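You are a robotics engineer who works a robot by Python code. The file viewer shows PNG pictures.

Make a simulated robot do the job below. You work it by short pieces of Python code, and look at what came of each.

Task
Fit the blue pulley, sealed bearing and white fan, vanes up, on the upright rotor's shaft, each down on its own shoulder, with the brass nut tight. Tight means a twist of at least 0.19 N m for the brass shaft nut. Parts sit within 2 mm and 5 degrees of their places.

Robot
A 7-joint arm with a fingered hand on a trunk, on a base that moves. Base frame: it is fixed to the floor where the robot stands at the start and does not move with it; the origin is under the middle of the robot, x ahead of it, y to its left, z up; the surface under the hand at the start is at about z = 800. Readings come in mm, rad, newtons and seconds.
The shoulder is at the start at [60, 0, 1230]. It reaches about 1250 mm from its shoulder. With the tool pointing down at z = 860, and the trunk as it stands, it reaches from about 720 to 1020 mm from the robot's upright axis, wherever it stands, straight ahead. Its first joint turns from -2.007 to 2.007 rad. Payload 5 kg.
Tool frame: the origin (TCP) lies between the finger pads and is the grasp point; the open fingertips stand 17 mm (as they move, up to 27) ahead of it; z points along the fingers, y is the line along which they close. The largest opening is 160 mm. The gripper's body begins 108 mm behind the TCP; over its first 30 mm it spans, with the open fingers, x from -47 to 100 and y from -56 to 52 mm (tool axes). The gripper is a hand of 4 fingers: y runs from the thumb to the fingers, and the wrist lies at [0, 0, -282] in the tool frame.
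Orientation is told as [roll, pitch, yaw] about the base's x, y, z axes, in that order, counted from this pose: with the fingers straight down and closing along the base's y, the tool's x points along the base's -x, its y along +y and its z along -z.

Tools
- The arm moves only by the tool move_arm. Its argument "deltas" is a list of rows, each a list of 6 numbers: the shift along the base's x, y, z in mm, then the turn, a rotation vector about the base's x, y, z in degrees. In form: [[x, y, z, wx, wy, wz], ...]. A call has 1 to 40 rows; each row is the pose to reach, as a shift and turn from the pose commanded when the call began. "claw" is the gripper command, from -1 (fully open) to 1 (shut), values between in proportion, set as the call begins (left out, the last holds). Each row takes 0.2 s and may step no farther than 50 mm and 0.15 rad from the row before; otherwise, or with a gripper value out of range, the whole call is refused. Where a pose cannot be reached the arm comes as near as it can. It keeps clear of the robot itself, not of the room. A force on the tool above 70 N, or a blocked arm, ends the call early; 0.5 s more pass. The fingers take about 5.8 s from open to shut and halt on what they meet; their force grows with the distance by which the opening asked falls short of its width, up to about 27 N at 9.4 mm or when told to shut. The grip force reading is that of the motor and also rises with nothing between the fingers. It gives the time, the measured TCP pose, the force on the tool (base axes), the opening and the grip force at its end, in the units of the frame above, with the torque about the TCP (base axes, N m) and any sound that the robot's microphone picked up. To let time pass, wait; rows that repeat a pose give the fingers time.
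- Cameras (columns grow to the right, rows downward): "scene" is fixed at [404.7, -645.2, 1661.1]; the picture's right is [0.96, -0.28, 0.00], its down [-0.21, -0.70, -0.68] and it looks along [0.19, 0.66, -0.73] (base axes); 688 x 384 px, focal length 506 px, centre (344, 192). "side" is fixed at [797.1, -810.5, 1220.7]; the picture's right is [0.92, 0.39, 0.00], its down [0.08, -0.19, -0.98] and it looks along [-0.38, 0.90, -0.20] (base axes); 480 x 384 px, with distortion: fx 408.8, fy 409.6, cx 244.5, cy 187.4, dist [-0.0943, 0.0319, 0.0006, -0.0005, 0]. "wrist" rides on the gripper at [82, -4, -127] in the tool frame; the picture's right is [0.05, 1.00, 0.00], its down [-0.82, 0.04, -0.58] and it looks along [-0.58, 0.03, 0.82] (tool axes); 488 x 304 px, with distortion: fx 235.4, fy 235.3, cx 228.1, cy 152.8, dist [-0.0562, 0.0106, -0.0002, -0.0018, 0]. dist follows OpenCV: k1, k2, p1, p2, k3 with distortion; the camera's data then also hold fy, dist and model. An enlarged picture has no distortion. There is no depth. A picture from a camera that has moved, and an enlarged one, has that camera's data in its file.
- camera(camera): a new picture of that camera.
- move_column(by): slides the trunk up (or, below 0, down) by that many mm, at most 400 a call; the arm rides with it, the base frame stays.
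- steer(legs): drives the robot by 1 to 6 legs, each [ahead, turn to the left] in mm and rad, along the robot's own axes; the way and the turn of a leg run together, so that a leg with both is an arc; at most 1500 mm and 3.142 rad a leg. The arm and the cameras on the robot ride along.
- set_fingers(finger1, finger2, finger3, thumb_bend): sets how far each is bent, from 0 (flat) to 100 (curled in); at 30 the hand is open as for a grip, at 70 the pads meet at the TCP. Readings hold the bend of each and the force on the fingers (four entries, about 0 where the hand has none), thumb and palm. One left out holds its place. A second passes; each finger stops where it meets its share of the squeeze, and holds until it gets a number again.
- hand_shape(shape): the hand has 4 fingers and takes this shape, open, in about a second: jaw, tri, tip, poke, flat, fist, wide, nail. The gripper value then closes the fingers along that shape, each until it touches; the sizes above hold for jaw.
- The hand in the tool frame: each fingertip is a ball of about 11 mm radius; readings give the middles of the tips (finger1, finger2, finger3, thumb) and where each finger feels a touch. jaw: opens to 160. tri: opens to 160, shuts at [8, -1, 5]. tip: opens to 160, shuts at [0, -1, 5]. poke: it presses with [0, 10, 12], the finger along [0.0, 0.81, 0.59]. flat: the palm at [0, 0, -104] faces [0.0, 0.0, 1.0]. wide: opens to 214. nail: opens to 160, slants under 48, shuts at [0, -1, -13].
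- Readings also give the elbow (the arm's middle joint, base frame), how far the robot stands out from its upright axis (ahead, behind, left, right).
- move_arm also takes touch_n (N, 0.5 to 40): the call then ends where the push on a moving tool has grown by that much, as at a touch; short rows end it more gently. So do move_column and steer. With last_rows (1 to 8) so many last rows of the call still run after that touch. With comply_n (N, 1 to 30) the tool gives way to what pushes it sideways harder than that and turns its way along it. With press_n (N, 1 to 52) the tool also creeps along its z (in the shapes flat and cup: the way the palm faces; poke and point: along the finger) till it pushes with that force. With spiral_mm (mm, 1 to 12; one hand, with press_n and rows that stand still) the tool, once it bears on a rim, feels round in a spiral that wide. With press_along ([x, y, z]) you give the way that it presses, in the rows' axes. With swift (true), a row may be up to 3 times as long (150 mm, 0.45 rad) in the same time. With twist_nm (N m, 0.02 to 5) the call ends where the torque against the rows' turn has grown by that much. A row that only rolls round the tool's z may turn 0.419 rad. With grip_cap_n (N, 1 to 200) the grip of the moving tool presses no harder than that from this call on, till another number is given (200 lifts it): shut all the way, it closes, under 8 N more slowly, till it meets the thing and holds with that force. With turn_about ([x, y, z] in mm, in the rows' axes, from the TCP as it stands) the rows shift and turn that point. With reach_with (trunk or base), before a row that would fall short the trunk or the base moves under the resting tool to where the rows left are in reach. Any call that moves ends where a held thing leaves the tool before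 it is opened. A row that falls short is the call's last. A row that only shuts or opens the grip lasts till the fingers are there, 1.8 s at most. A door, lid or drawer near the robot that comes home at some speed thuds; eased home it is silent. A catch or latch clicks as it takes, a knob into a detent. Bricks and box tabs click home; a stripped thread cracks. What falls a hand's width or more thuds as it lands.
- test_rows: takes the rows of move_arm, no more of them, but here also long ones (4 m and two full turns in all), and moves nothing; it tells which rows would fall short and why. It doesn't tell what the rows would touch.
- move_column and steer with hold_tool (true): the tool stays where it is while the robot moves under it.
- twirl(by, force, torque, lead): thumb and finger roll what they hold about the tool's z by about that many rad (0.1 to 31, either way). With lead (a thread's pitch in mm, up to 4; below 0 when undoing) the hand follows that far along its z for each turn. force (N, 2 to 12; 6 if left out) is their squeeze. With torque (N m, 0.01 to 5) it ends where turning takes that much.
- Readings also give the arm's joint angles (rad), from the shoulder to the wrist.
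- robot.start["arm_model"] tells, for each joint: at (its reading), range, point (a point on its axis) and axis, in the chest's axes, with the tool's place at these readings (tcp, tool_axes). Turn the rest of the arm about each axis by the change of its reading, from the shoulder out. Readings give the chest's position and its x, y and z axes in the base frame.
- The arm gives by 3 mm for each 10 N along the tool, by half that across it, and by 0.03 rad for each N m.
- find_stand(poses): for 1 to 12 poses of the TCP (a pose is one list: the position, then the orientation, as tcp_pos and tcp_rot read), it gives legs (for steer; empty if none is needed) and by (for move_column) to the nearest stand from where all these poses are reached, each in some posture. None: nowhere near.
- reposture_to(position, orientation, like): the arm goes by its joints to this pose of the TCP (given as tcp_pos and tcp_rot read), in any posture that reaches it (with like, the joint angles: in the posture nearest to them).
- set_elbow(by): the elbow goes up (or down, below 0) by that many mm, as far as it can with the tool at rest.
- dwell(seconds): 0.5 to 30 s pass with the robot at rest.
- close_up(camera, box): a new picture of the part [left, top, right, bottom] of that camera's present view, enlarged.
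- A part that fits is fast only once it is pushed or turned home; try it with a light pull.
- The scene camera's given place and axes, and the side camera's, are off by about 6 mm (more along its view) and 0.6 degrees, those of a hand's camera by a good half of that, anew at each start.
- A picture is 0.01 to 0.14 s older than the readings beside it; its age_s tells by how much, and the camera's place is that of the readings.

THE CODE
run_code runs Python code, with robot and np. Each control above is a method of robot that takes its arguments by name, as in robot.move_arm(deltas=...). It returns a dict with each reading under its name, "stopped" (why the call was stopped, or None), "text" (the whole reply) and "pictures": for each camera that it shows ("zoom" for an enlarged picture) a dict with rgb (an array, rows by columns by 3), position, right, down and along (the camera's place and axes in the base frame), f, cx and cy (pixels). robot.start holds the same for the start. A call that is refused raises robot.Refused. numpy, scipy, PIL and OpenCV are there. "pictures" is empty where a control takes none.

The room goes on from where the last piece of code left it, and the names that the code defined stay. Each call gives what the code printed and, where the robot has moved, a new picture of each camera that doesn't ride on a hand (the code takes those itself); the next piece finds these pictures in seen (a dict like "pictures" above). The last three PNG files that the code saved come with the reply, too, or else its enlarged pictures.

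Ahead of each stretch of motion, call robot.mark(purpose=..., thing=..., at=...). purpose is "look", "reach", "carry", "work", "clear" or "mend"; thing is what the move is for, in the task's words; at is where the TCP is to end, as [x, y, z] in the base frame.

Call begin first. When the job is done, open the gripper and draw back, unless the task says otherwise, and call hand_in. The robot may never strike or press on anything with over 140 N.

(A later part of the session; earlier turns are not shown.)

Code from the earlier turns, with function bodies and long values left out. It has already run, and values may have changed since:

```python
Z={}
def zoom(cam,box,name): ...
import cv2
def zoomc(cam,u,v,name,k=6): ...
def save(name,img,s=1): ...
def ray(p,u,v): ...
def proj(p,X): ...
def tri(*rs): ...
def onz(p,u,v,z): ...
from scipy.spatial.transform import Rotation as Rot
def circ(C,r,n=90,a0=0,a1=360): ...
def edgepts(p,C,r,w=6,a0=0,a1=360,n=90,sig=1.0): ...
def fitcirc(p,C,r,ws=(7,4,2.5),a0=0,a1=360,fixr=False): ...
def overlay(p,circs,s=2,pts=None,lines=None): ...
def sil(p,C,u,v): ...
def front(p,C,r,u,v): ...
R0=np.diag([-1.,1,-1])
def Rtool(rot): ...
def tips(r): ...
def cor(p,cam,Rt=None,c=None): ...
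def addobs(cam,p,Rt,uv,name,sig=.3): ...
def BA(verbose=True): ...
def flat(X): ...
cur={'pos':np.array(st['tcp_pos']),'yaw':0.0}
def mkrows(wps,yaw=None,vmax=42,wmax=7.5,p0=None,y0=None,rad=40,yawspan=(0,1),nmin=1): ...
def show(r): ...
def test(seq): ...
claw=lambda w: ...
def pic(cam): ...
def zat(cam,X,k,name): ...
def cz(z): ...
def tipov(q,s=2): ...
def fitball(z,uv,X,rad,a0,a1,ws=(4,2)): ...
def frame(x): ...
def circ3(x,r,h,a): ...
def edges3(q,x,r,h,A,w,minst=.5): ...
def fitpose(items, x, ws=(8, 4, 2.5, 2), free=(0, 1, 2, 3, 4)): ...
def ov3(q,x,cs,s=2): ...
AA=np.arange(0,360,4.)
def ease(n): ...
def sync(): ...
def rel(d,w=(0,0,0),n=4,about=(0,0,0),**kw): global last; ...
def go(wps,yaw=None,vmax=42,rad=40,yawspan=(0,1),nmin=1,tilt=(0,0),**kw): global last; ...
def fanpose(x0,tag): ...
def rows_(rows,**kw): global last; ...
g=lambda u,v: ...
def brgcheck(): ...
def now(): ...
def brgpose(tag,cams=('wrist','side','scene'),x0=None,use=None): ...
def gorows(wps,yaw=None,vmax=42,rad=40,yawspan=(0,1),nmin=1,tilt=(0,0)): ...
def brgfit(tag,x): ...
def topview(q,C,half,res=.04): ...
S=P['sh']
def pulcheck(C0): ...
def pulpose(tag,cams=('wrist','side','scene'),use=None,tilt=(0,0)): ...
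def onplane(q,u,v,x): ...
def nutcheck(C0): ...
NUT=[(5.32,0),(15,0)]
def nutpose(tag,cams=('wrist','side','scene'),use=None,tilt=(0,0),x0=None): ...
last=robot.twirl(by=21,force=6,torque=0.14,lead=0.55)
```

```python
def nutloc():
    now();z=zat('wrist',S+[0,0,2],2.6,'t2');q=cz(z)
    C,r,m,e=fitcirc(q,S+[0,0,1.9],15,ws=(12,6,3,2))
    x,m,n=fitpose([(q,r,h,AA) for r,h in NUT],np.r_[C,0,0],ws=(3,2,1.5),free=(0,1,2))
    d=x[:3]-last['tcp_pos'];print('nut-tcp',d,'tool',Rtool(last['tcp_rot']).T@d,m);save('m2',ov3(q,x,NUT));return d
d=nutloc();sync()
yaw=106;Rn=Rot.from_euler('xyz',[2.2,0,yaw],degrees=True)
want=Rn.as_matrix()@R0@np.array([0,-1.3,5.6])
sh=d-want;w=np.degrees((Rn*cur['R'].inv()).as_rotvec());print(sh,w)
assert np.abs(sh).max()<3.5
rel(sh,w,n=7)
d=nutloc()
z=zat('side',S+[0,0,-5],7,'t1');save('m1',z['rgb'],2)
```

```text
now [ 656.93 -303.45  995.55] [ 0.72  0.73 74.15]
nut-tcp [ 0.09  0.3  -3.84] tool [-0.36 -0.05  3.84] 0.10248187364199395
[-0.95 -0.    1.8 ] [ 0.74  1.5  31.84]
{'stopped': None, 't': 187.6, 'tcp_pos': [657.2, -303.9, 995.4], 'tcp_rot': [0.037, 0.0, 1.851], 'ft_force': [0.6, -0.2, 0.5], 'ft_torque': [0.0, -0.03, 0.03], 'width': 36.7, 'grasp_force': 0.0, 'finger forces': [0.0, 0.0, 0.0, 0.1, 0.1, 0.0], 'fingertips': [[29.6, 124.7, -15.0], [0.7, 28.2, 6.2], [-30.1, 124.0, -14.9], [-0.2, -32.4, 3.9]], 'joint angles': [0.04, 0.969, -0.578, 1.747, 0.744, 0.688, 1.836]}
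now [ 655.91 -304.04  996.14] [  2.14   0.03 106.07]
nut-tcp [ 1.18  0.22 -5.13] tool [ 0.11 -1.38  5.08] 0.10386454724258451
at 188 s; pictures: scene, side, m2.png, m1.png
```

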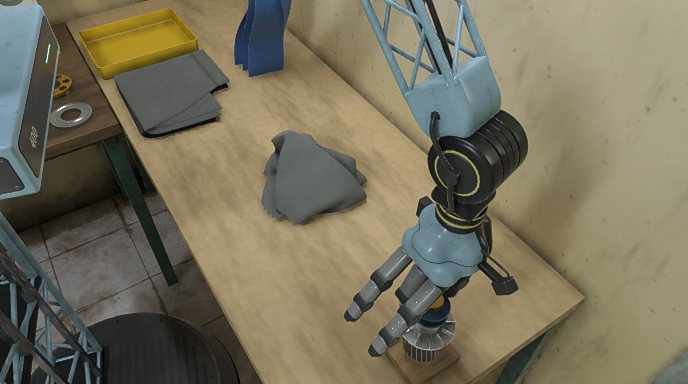

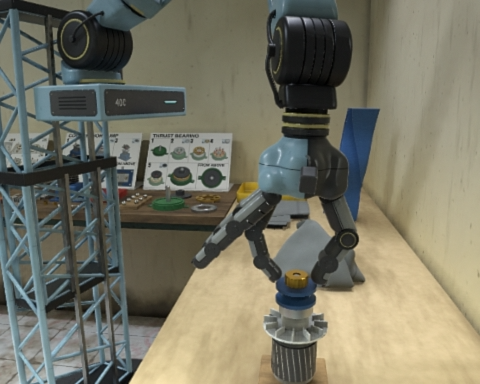

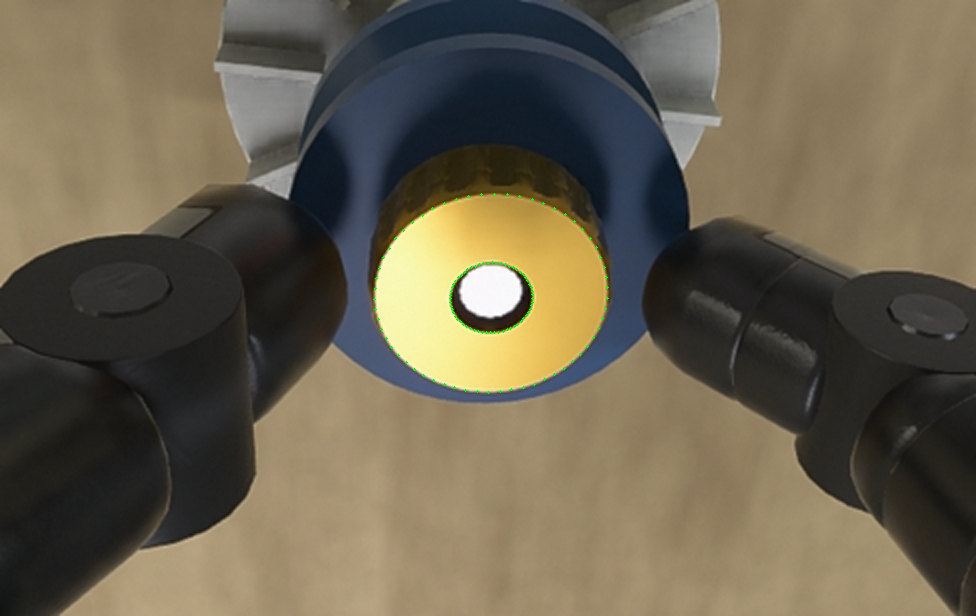

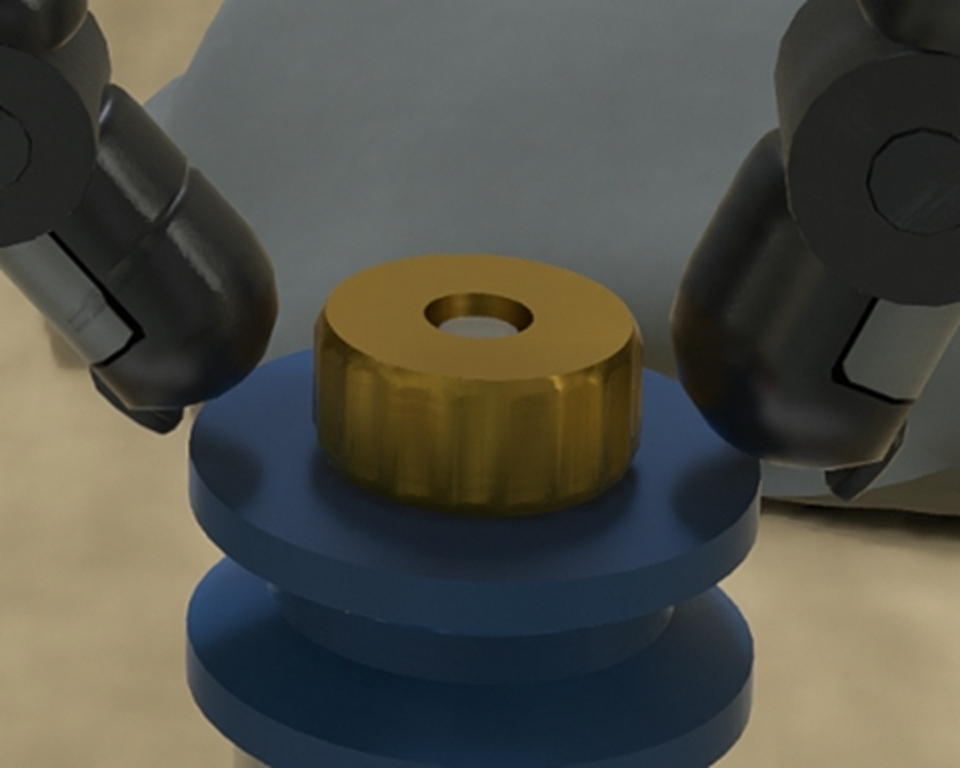

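```python
robot.mark(purpose='work',thing='brass nut',at=[656.5,-303.5,996])
rows_([[0]*6],claw=1,grip_cap_n=18)
d=nutloc();Z['n0']=Z['t2'];Z['ns0']=zat('side',S+[0,0,-5],8,'t1')
def turn(total,step,d,**kw):
    n=int(round(total/step));a=np.r_[d[:2],0]
    return rows_([list(a-Rot.from_euler('z',-k*step,degrees=True).apply(a))+[0,0,-k*step] for k in range(1,n+1)],**kw)
assert last['grasp_force']>14
turn(45,1.5,d,twist_nm=0.26)
d=nutloc();Z['n1']=Z['t2'];Z['ns1']=zat('side',S+[0,0,-5],8,'t1')
save('m1',np.hstack([Z['ns0']['rgb'],Z['ns1']['rgb']]),1.6);save('m2',np.hstack([Z['n0']['rgb'],Z['n1']['rgb']]),1.6)
```

```text
{'stopped': None, 't': 188.8, 'tcp_pos': [657.4, -303.6, 995.4], 'tcp_rot': [0.039, 0.0, 1.85], 'ft_force': [1.9, 0.0, 0.9], 'ft_torque': [-0.03, 0.01, 0.09], 'width': 26.6, 'grasp_force': 18.2, 'finger forces': [0.0, 14.9, 0.0, 0.0, 16.6, 0.0], 'fingertips': [[29.9, 114.6, -6.1], [-0.4, 23.2, 5.9], [-29.4, 113.8, -5.9], [0.0, -25.8, 3.6]], 'joint angles': [0.04, 0.969, -0.578, 1.747, 0.742, 0.689, 1.836]}
['mean force: [0.69, 0.24, 0.09]', 'touch: [-, [-1.2, 14.4, 6.3], -, [1.3, -16.4, 4.7]]']
now [ 656.16 -303.82  995.99] [  2.19   0.01 106.07]
nut-tcp [ 0.91  0.04 -5.21] tool [ 0.21 -1.09  5.17] 0.10465756539852439
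{'stopped': None, 't': 196.8, 'tcp_pos': [658.0, -302.0, 999.8], 'tcp_rot': [0.033, -0.004, 1.064], 'ft_force': [1.8, 0.1, 4.6], 'ft_torque': [-0.02, 0.01, 0.06], 'width': 27.2, 'grasp_force': 4.7, 'finger forces': [0.0, 4.7, 0.0, 0.0, 6.4, 0.0], 'fingertips': [[30.3, 114.2, -6.7], [-0.4, 23.2, 5.9], [-30.1, 114.3, -6.6], [0.0, -25.8, 3.6]], 'joint angles': [-0.04, 1.025, -0.719, 1.742, 0.92, 0.792, 2.492]}
['touch: [-, [1.2, 15.5, 8.3], -, [-1.5, -16.2, 8.0]]']
now [ 656.36 -301.16  999.41] [ 2.14 -0.15 61.05]
nut-tcp [ 0.26 -1.03 -8.12] tool [ 0.8  -1.03  8.09] 0.10381050580344536
at 197 s; pictures: scene, side, m1.png, m2.png
```

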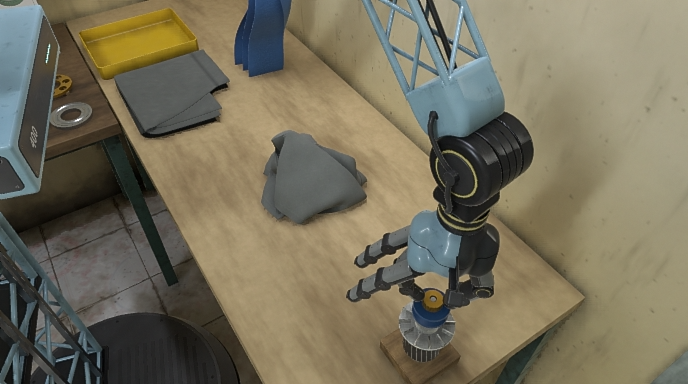

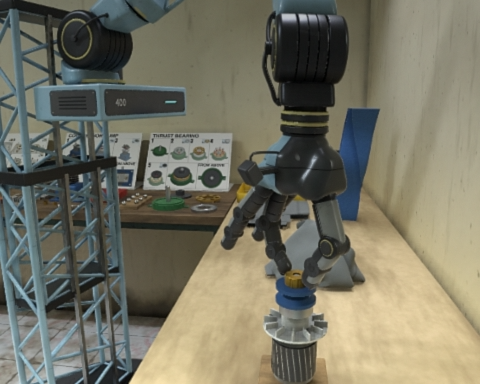

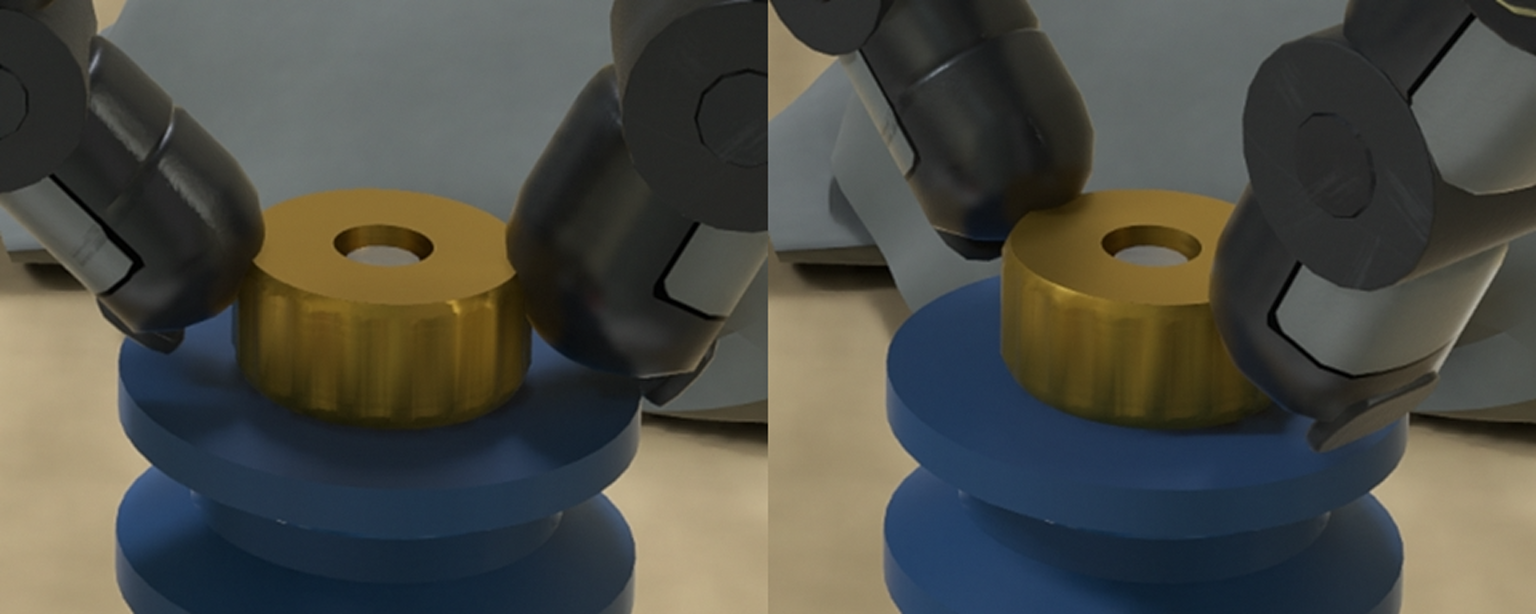

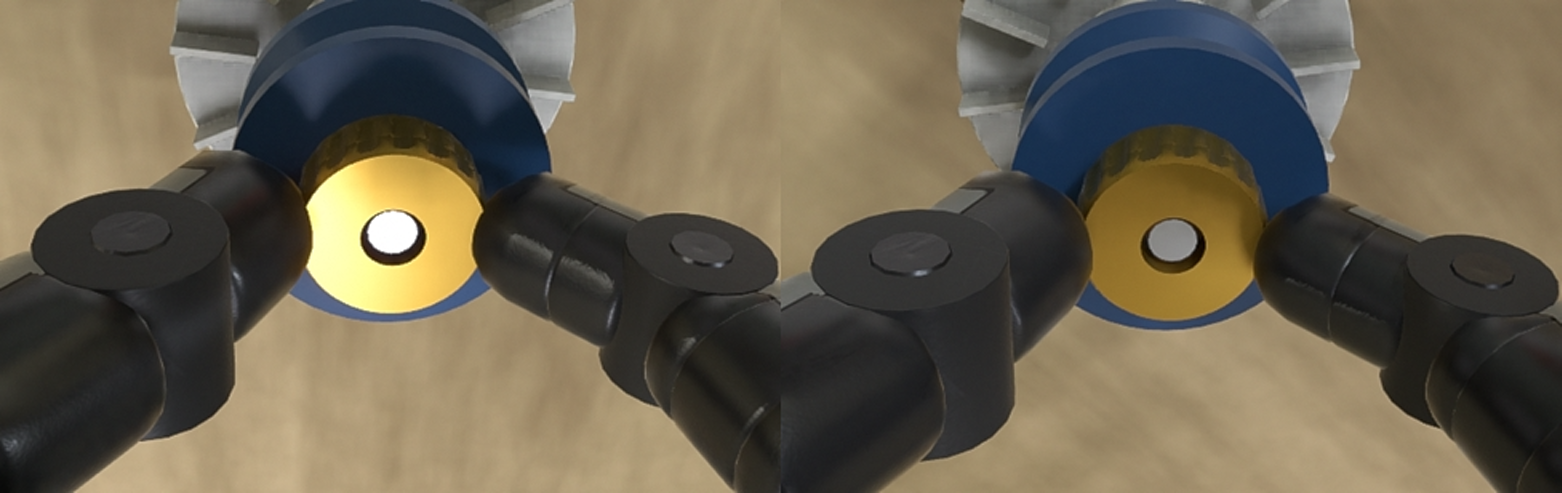

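```python
print(last['text'])
xn=nutpose('c',use=('side','scene'),x0=np.r_[S+[0,0,1.85],0,0])
def unwrap(q,a0,a1,top=1.9):
    a=np.radians(np.arange(a0,a1,.1));h=np.arange(0,14,.06)
    A,Hh=np.meshgrid(a,h);W=np.c_[S[0]+15.8*np.cos(A).ravel(),S[1]+15.8*np.sin(A).ravel(),S[2]+top-Hh.ravel()]
    uv=proj(q,W)-.5
    return cv2.remap(np.asarray(q['rgb']).astype('uint8'),uv[:,0].reshape(A.shape).astype('f4'),uv[:,1].reshape(A.shape).astype('f4'),cv2.INTER_CUBIC)
save('m1',np.clip(1.6*np.vstack([unwrap(cz(Z[t]),175,300,h) for t,h in(('zsc',7.8),('asc',6.29),('bsc',1.9),('csc',1.85))]).astype(float),0,255))
```

```text
t: 196.8
tcp_pos: [658.0, -302.0, 999.8]
tcp_rot: [0.033, -0.004, 1.064]
ft_force: [1.8, 0.1, 4.6]
ft_torque: [-0.02, 0.01, 0.06]
width: 27.2
grasp_force: 4.7
shape: tip
bend: [11.0, 64.0, 11.0, 63.0]
finger forces: [0.0, 4.7, 0.0, 0.0, 6.4, 0.0]
fingertips: [[30.3, 114.2, -6.7], [-0.4, 23.2, 5.9], [-30.1, 114.3, -6.6], [0.0, -25.8, 3.6]]
touch: [-, [1.2, 15.5, 8.3], -, [-1.5, -16.2, 8.0]]
joint angles: [-0.04, 1.025, -0.719, 1.742, 0.92, 0.792, 2.492]
elbow: [503.3, -7.2, 1597.4]
joints allow a turn about the tool's z of: [0.698, -6.283]
trunk travel left (down, up): [-719.0, 271.0]
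robot x, y, heading: [-0.3, 0.2, 0.003]
stands out: [736.0, 310.0, 350.0, 406.0]
chest position: [0.2, 0.1, 1364.9]
chest axes: [[1.0, 0.0, -0.0001], [0.0, 1.0, -0.0001], [0.0001, 0.0001, 1.0]]
now [ 656.36 -301.16  999.41] [ 2.14 -0.15 61.05]
nut [ 657.27 -302.23  991.06   -0.03   -0.1 ] 0.11641724818792559 282 tool [ 0.52 -1.62  8.29] to shaft top [ 0.02 -0.05  1.91]
at 197 s; pictures: m2.png, m3.png, m1.png
```

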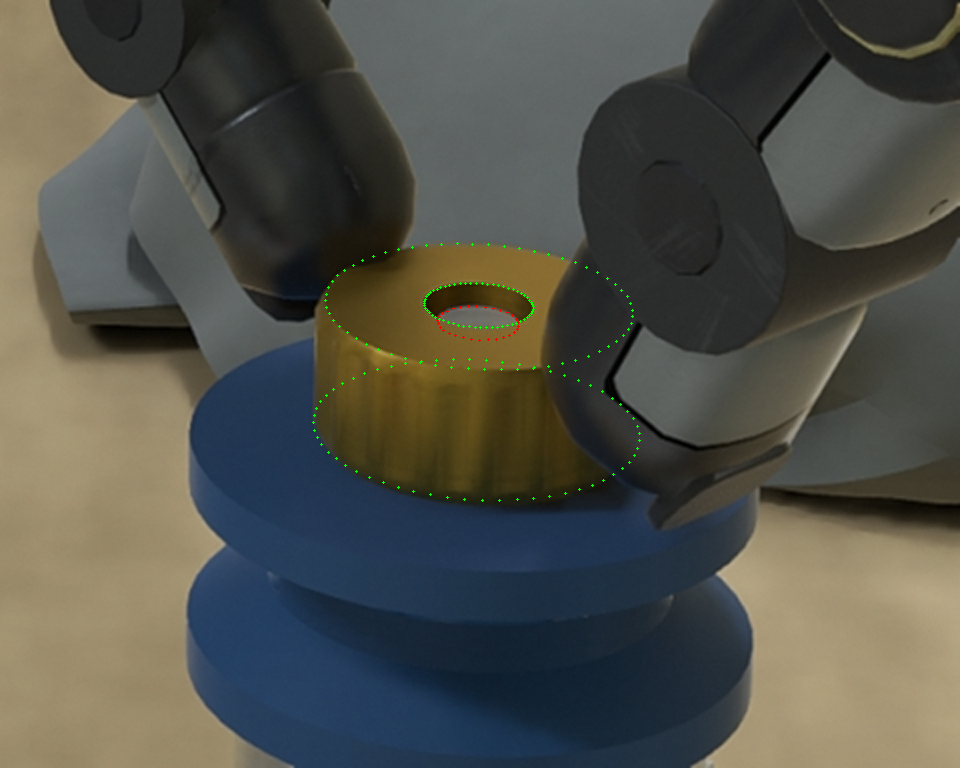

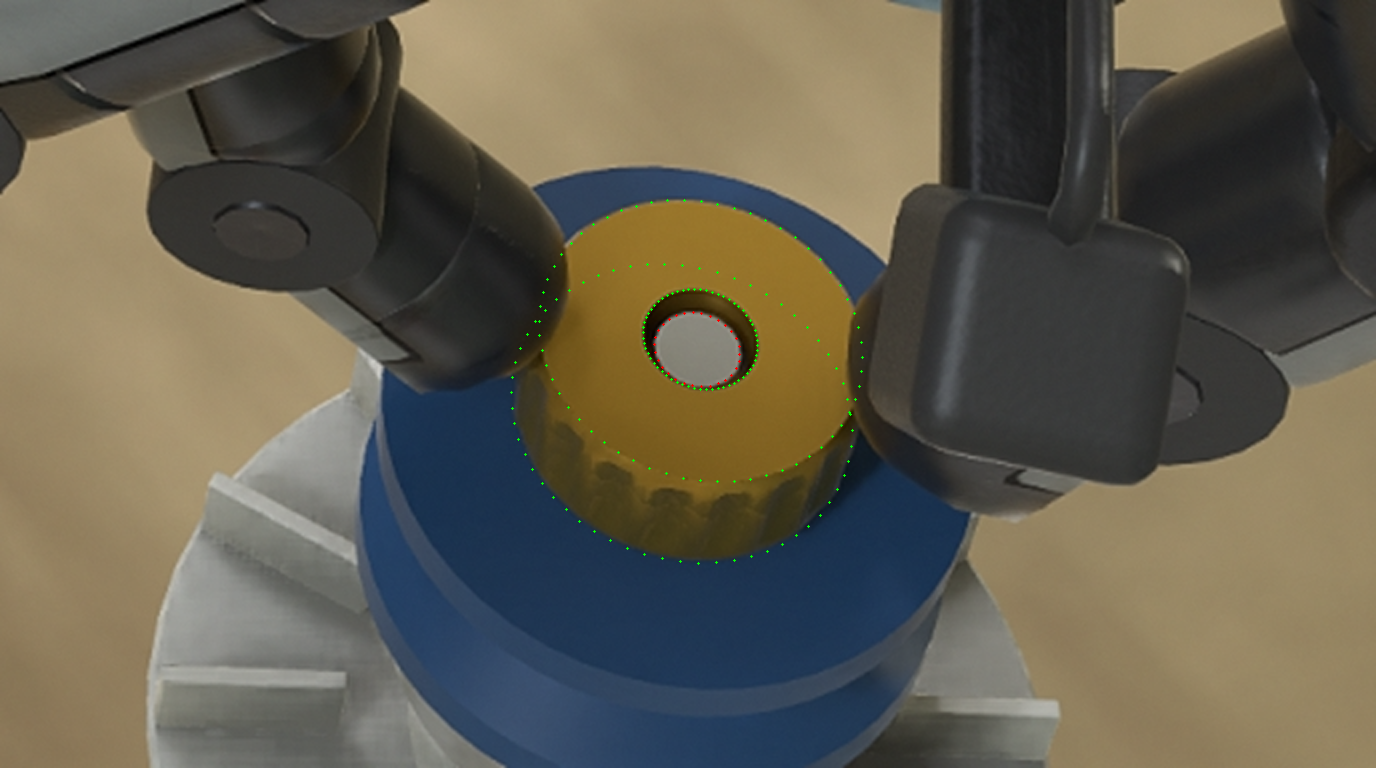

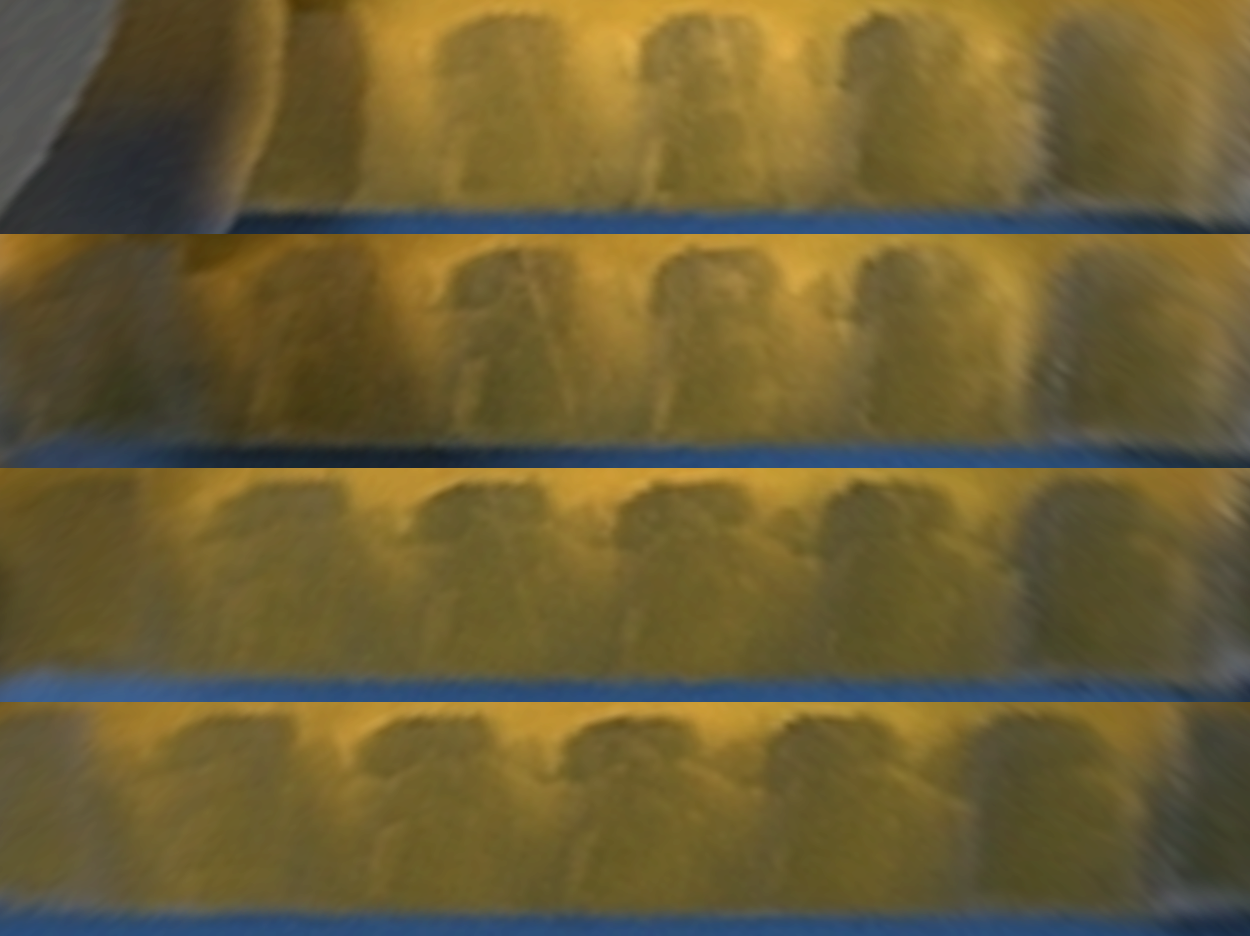

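```python
robot.mark(purpose='mend',thing='brass nut',at=[656.5,-302.5,994.2])
rows_([[0]*6],claw=claw(38))
assert last['width']>34
d=nutloc();sync()
yaw=88;Rn=Rot.from_euler('xyz',[1.7,0,yaw],degrees=True)
want=Rn.as_matrix()@R0@np.array([0,-1.1,3.2])
sh=d-want;w=np.degrees((Rn*cur['R'].inv()).as_rotvec());print(sh,w)
assert np.abs(sh).max()<6
rel(sh*[1,1,.6],w,n=6)
d=nutloc()
z=zat('side',S+[0,0,-5],7,'t1');save('m1',z['rgb'],2)
```

```text
{'stopped': None, 't': 199.1, 'tcp_pos': [658.4, -301.6, 1000.3], 'tcp_rot': [0.037, -0.003, 1.061], 'ft_force': [0.4, -0.1, 0.7], 'ft_torque': [0.01, 0.02, 0.0], 'width': 36.8, 'grasp_force': 0.1, 'finger forces': [0.1, 0.0, 0.1, 0.1, 0.1, 0.0], 'fingertips': [[30.3, 123.2, -12.7], [-0.7, 29.2, 6.9], [-29.7, 122.8, -12.8], [0.2, -32.4, 3.6]], 'joint angles': [-0.042, 1.025, -0.719, 1.74, 0.918, 0.796, 2.498]}
['mean force: [0.15, -0.53, 0.67]']
now [ 656.48 -301.34 1000.27] [ 2.05 -0.07 61.04]
nut-tcp [-0.21 -1.42 -8.62] tool [ 1.36 -0.81  8.59] 0.1337931180552807
[-1.22 -1.38 -5.38] [-0.16 -0.32 26.96]
{'stopped': None, 't': 200.7, 'tcp_pos': [655.1, -304.3, 994.3], 'tcp_rot': [0.031, 0.0, 1.538], 'ft_force': [-1.0, 0.1, 0.1], 'ft_torque': [0.0, 0.02, -0.05], 'width': 37.9, 'grasp_force': 0.0, 'finger forces': [0.1, 0.0, 0.0, 0.0, 0.0, 0.2], 'fingertips': [[31.2, 125.0, -15.4], [0.5, 30.5, 5.7], [-30.6, 123.3, -13.8], [0.2, -32.4, 3.6]], 'joint angles': [0.014, 0.99, -0.627, 1.747, 0.82, 0.717, 2.089]}
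now [ 656.03 -304.51  993.5 ] [ 1.77  0.02 88.  ]
nut-tcp [ 2.2   0.44 -2.73] tool [-0.52 -2.26  2.66] 0.09729531874527508
at 201 s; pictures: scene, side, m2.png, m1.png
```

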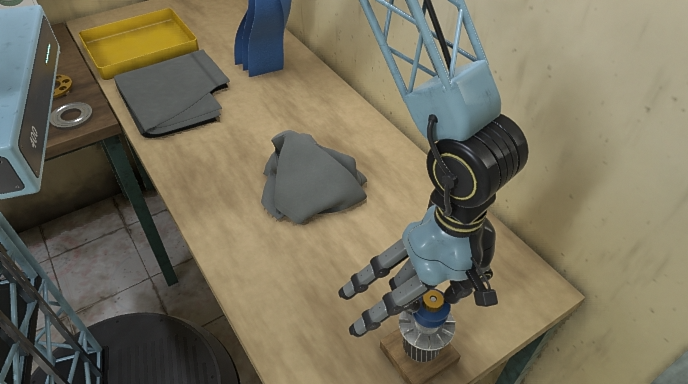

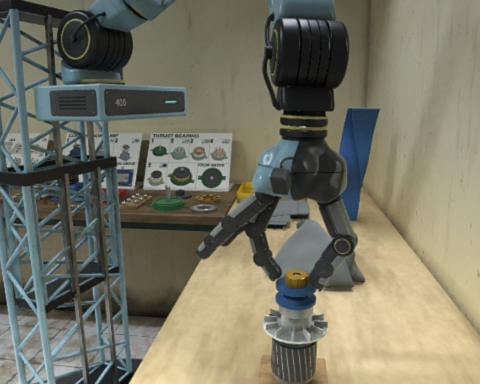

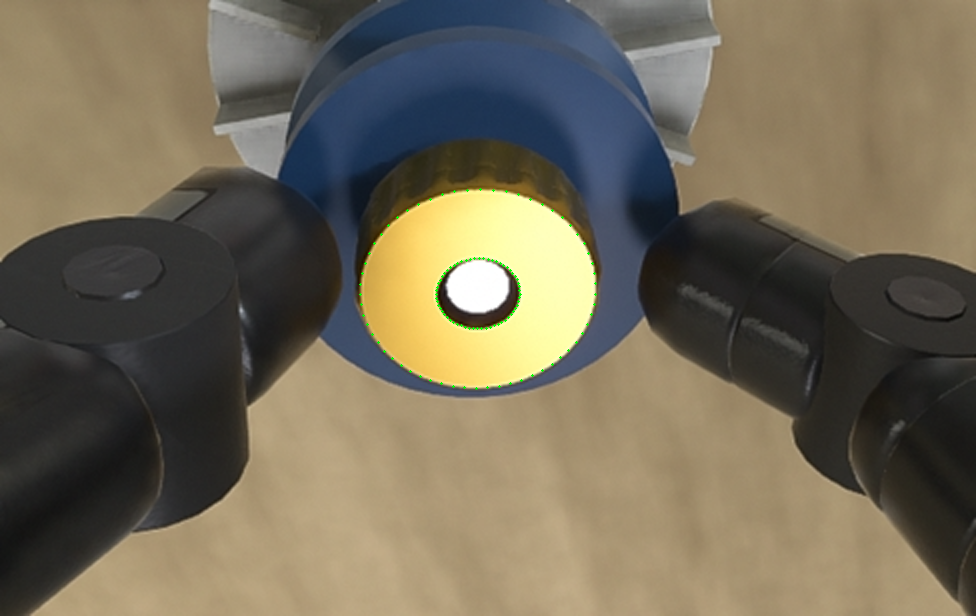

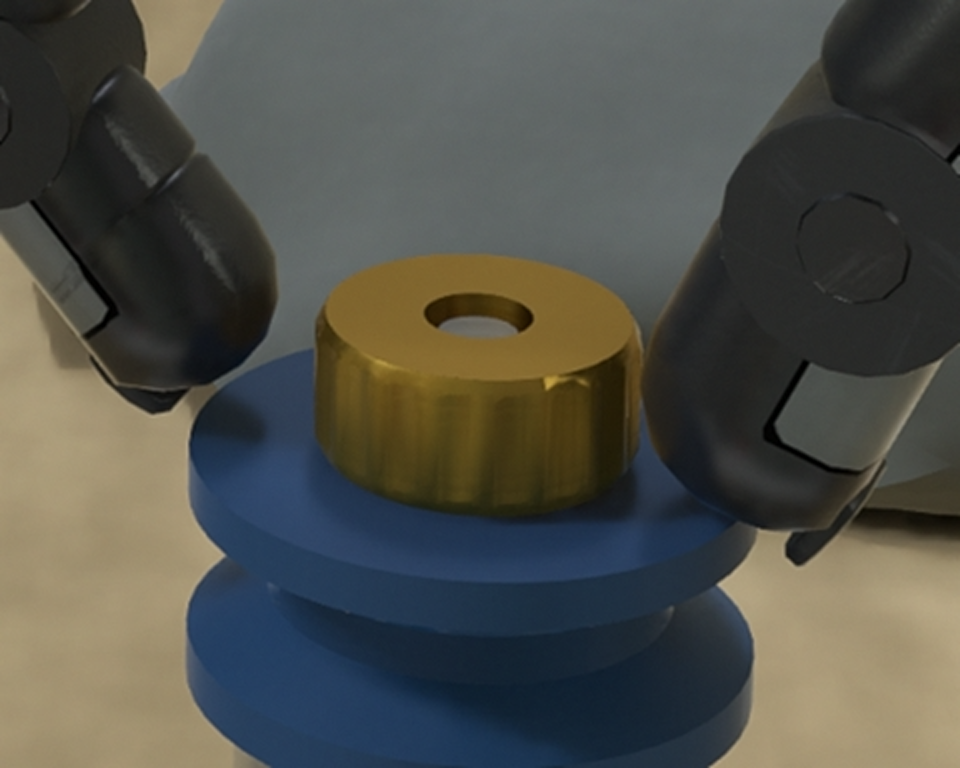

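```python
robot.mark(purpose='work',thing='brass nut',at=[656.5,-303.5,994.3])
rows_([[.9,.3,.3,0,0,0]]*6,claw=1,grip_cap_n=25)
d=nutloc()
z=zat('side',S+[0,0,-5],7,'t1');save('m1',z['rgb'],2)
```

```text
{'stopped': None, 't': 203.0, 'tcp_pos': [657.6, -303.8, 993.0], 'tcp_rot': [0.029, 0.0, 1.529], 'ft_force': [1.6, -0.2, -0.1], 'ft_torque': [0.01, -0.08, -0.08], 'width': 25.8, 'grasp_force': 25.1, 'finger forces': [0.1, 22.8, 0.0, 0.1, 24.3, 0.0], 'fingertips': [[30.2, 96.2, 4.2], [0.5, 22.5, 5.7], [-29.8, 96.7, 3.3], [0.3, -25.2, 4.1]], 'joint angles': [0.014, 0.991, -0.627, 1.747, 0.822, 0.717, 2.094]}
['mean force: [1.56, -0.24, -0.04]', 'touch: [-, [0.8, 16.1, 5.5], -, [-0.2, -18.2, 5.6]]']
now [ 656.54 -303.91  993.58] [ 1.67  0.02 87.73]
nut-tcp [ 0.8  -0.   -2.32] tool [-0.03 -0.86  2.3 ] 0.10058292900834315
at 203 s; pictures: scene, side, m2.png, m1.png
```

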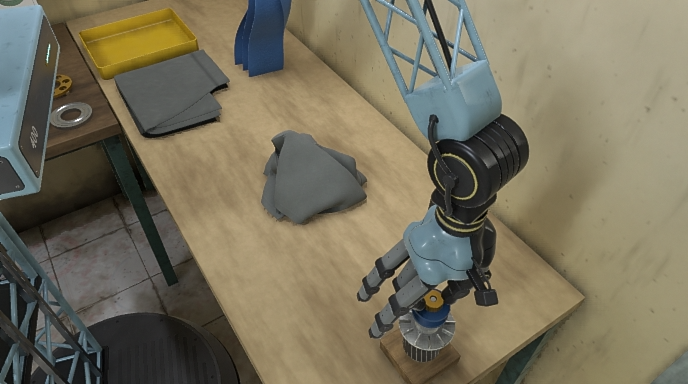

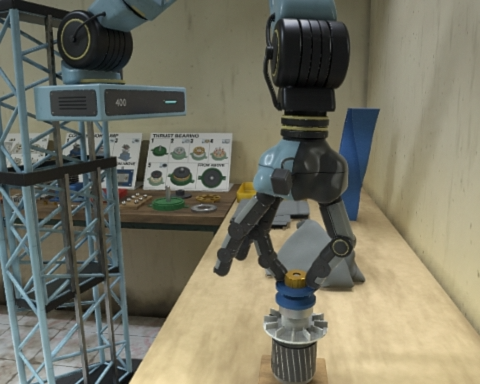

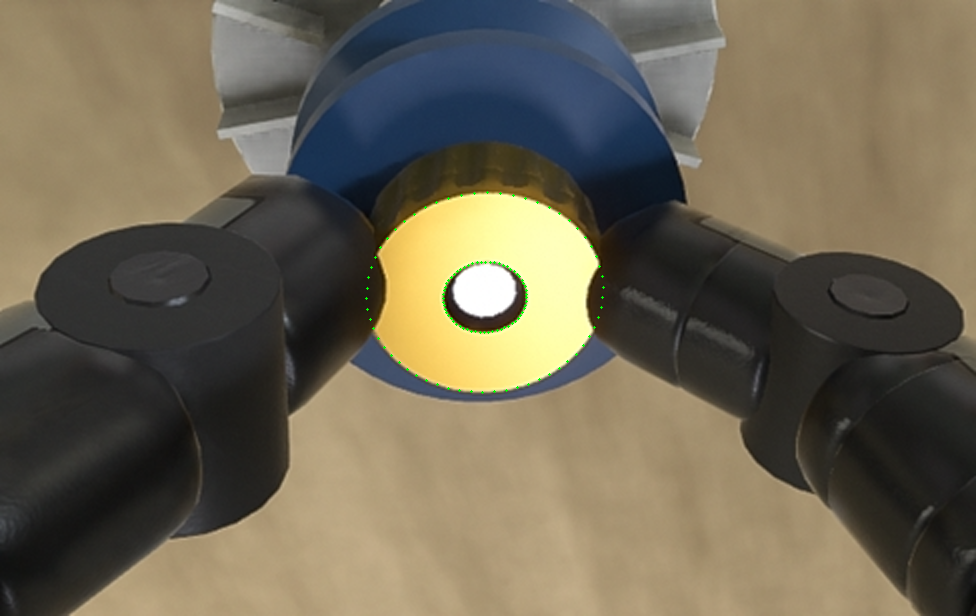

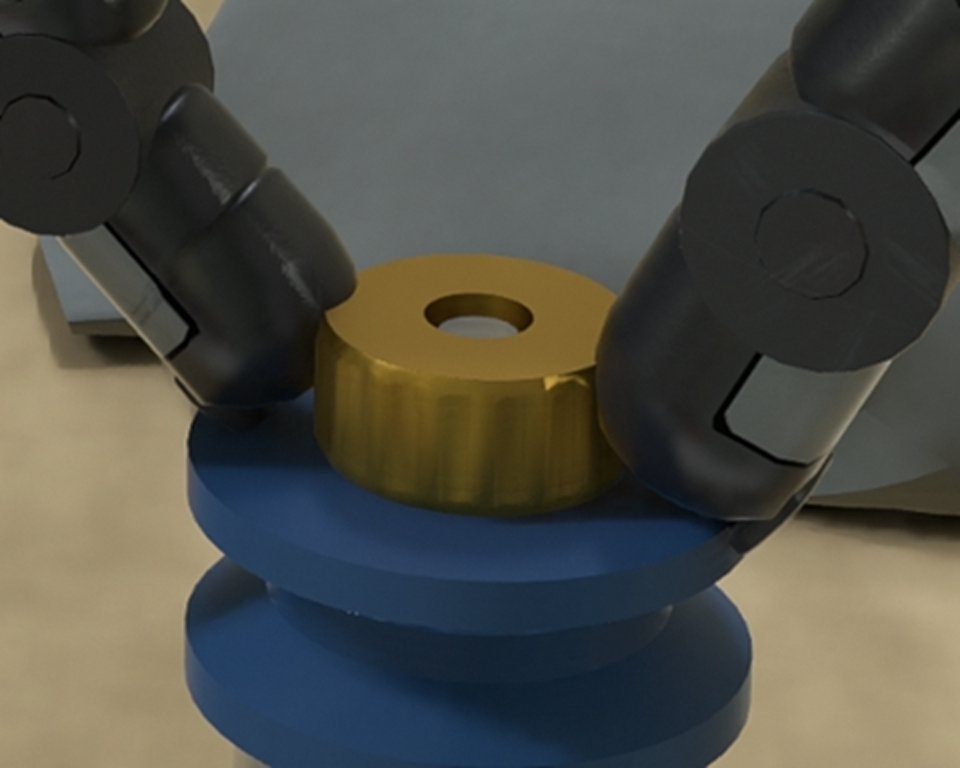

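```python
def turn(total,step,d,dz=0,**kw):
    n=int(round(total/step));a=np.r_[d[:2],0]
    return rows_([list(a-Rot.from_euler('z',-k*step,degrees=True).apply(a)+[0,0,dz*min(1,k/3)])+[0,0,-k*step] for k in range(1,n+1)],**kw)
Z['d0']=zat('scene',S+[0,0,-6],8,'t')
turn(12,1.0,d,dz=.3,twist_nm=0.33)
d=nutloc()
Z['d1']=zat('scene',S+[0,0,-6],8,'t')
z=zat('side',S+[0,0,-5],7,'t1');save('m3',z['rgb'],2)
save('m1',np.clip(1.6*np.vstack([unwrap(cz(Z[t]),175,300,1.9) for t in('bsc','csc','d0','d1')]).astype(float),0,255))
```

```text
{'stopped': None, 't': 207.7, 'tcp_pos': [657.6, -303.4, 993.1], 'tcp_rot': [0.027, -0.005, 1.334], 'ft_force': [4.1, 0.5, -0.4], 'ft_torque': [0.04, -0.16, 0.33], 'width': 25.4, 'grasp_force': 24.8, 'finger forces': [0.0, 22.3, 0.0, 0.0, 25.7, 0.0], 'fingertips': [[30.0, 94.2, 5.4], [0.2, 21.6, 5.1], [-30.3, 94.9, 3.5], [0.3, -25.2, 4.1]], 'joint angles': [-0.005, 1.004, -0.658, 1.747, 0.869, 0.742, 2.253]}
['touch: [-, [0.1, 14.4, 5.5], -, [0.8, -18.5, 7.9]]']
now [ 656.49 -303.81  994.13] [ 1.55 -0.16 76.54]
nut-tcp [ 0.6  -0.36 -2.56] tool [ 0.22 -0.73  2.54] 0.11067612769173114
at 208 s; pictures: scene, side, m2.png, m3.png, m1.png
```

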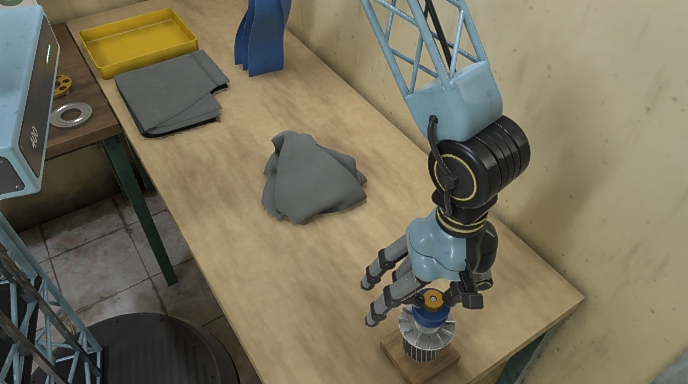

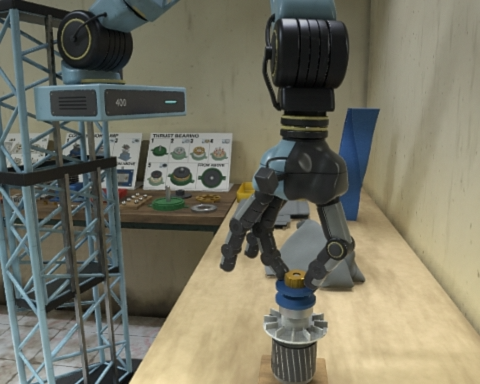

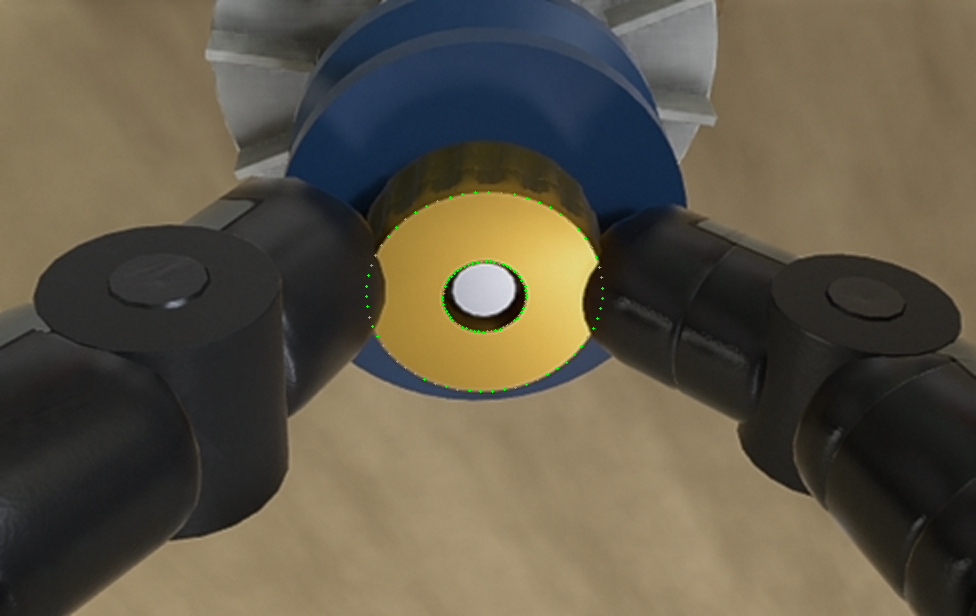

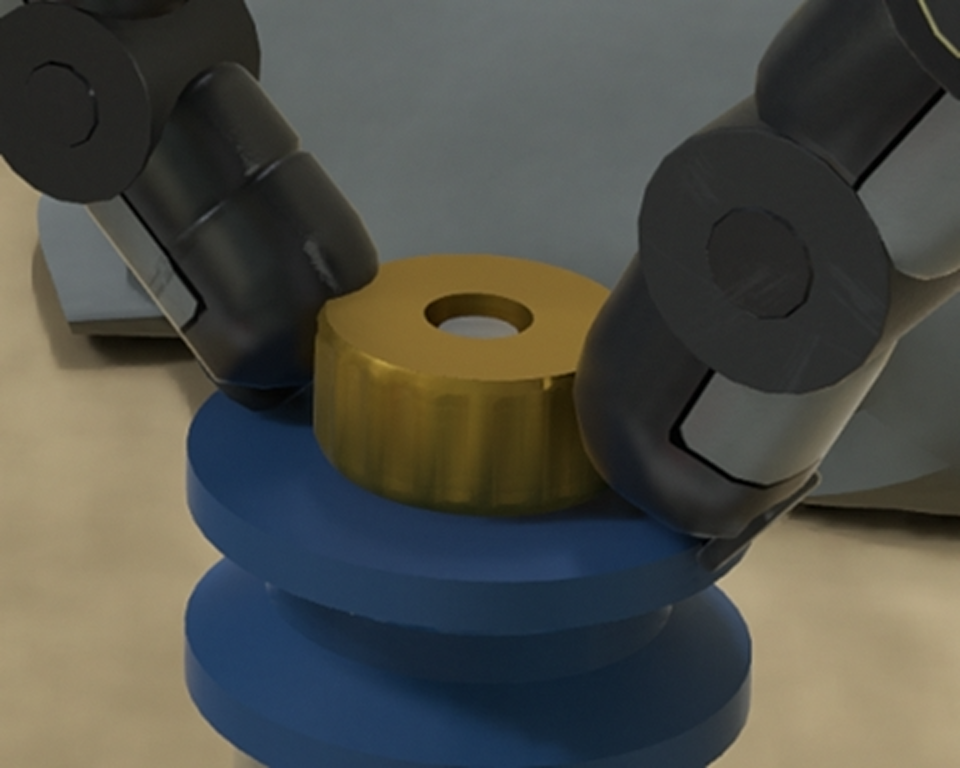

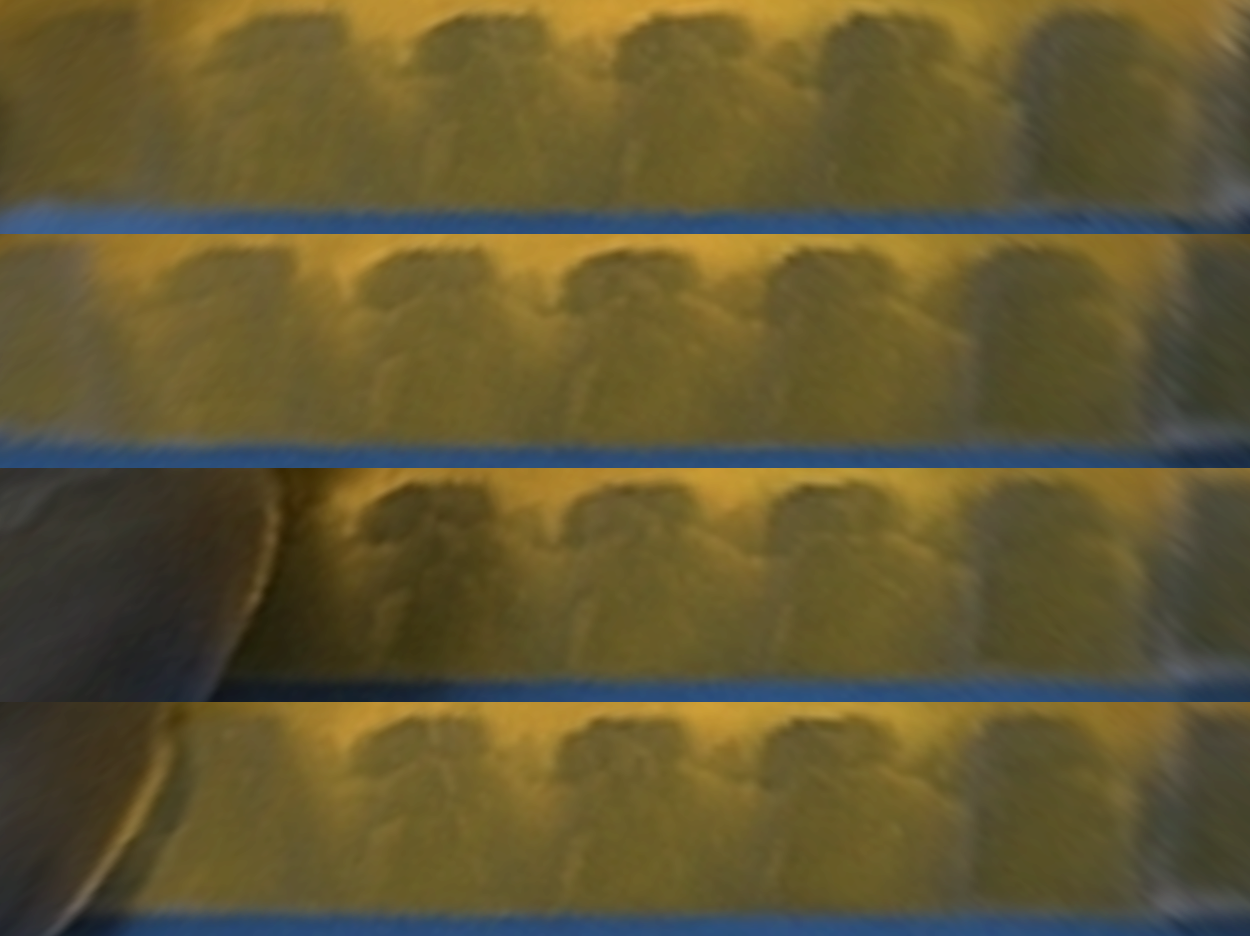

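```python
robot.mark(purpose='work',thing='brass nut',at=[656.5,-303.5,995])
rows_([[0]*6],claw=claw(35))
d=nutloc();sync()
yaw=np.degrees(last['tcp_rot'][2])+10;Rn=Rot.from_euler('xyz',[-1.2,0,yaw],degrees=True)
want=Rn.as_matrix()@R0@np.array([0,-.8,3.4])
sh=d-want;w=np.degrees((Rn*cur['R'].inv()).as_rotvec());print(sh,w)
assert np.abs(sh).max()<4 and last['width']>31.5
rel(sh*[.8,.8,1]+[0,0,.3],w,n=3)
d=nutloc()
z=zat('side',S+[0,0,-5],7,'t1');save('m1',z['rgb'],2)
```

```text
{'stopped': None, 't': 209.2, 'tcp_pos': [657.0, -303.9, 993.8], 'tcp_rot': [0.028, -0.003, 1.325], 'ft_force': [0.0, -0.6, -1.1], 'ft_torque': [0.0, 0.0, 0.01], 'width': 35.0, 'grasp_force': 0.1, 'finger forces': [0.0, 0.0, 0.0, 0.1, 0.0, 0.1], 'fingertips': [[30.0, 116.9, -7.3], [0.0, 28.0, 6.0], [-29.6, 116.0, -6.4], [0.5, -29.3, 3.9]], 'joint angles': [-0.007, 1.005, -0.663, 1.745, 0.869, 0.745, 2.265]}
['mean force: [0.74, 0.41, -0.24]']
now [ 654.88 -303.82  993.99] [ 1.71 -0.12 76.01]
nut-tcp [ 1.36 -0.05 -2.82] tool [-0.27 -1.42  2.78] 0.1029183102586067
[0.49 0.01 0.56] [-0.57 -2.86  9.99]
{'stopped': None, 't': 210.1, 'tcp_pos': [658.3, -302.7, 996.0], 'tcp_rot': [-0.016, 0.005, 1.5], 'ft_force': [-0.4, -1.1, 1.2], 'ft_torque': [-0.02, 0.03, 0.0], 'width': 35.4, 'grasp_force': 0.1, 'finger forces': [0.0, 0.7, 0.1, 0.0, 0.0, 0.0], 'fingertips': [[29.9, 125.4, -15.3], [0.0, 28.0, 6.0], [-29.6, 124.7, -14.5], [0.5, -29.3, 3.9]], 'joint angles': [0.028, 0.967, -0.604, 1.782, 0.866, 0.663, 2.073]}
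now [ 656.46 -303.6   994.88] [-0.88  0.13 85.93]
nut-tcp [ 1.12 -0.26 -3.54] tool [ 0.17 -1.08  3.56] 0.10490437610385046
at 210 s; pictures: scene, side, m2.png, m1.png
```

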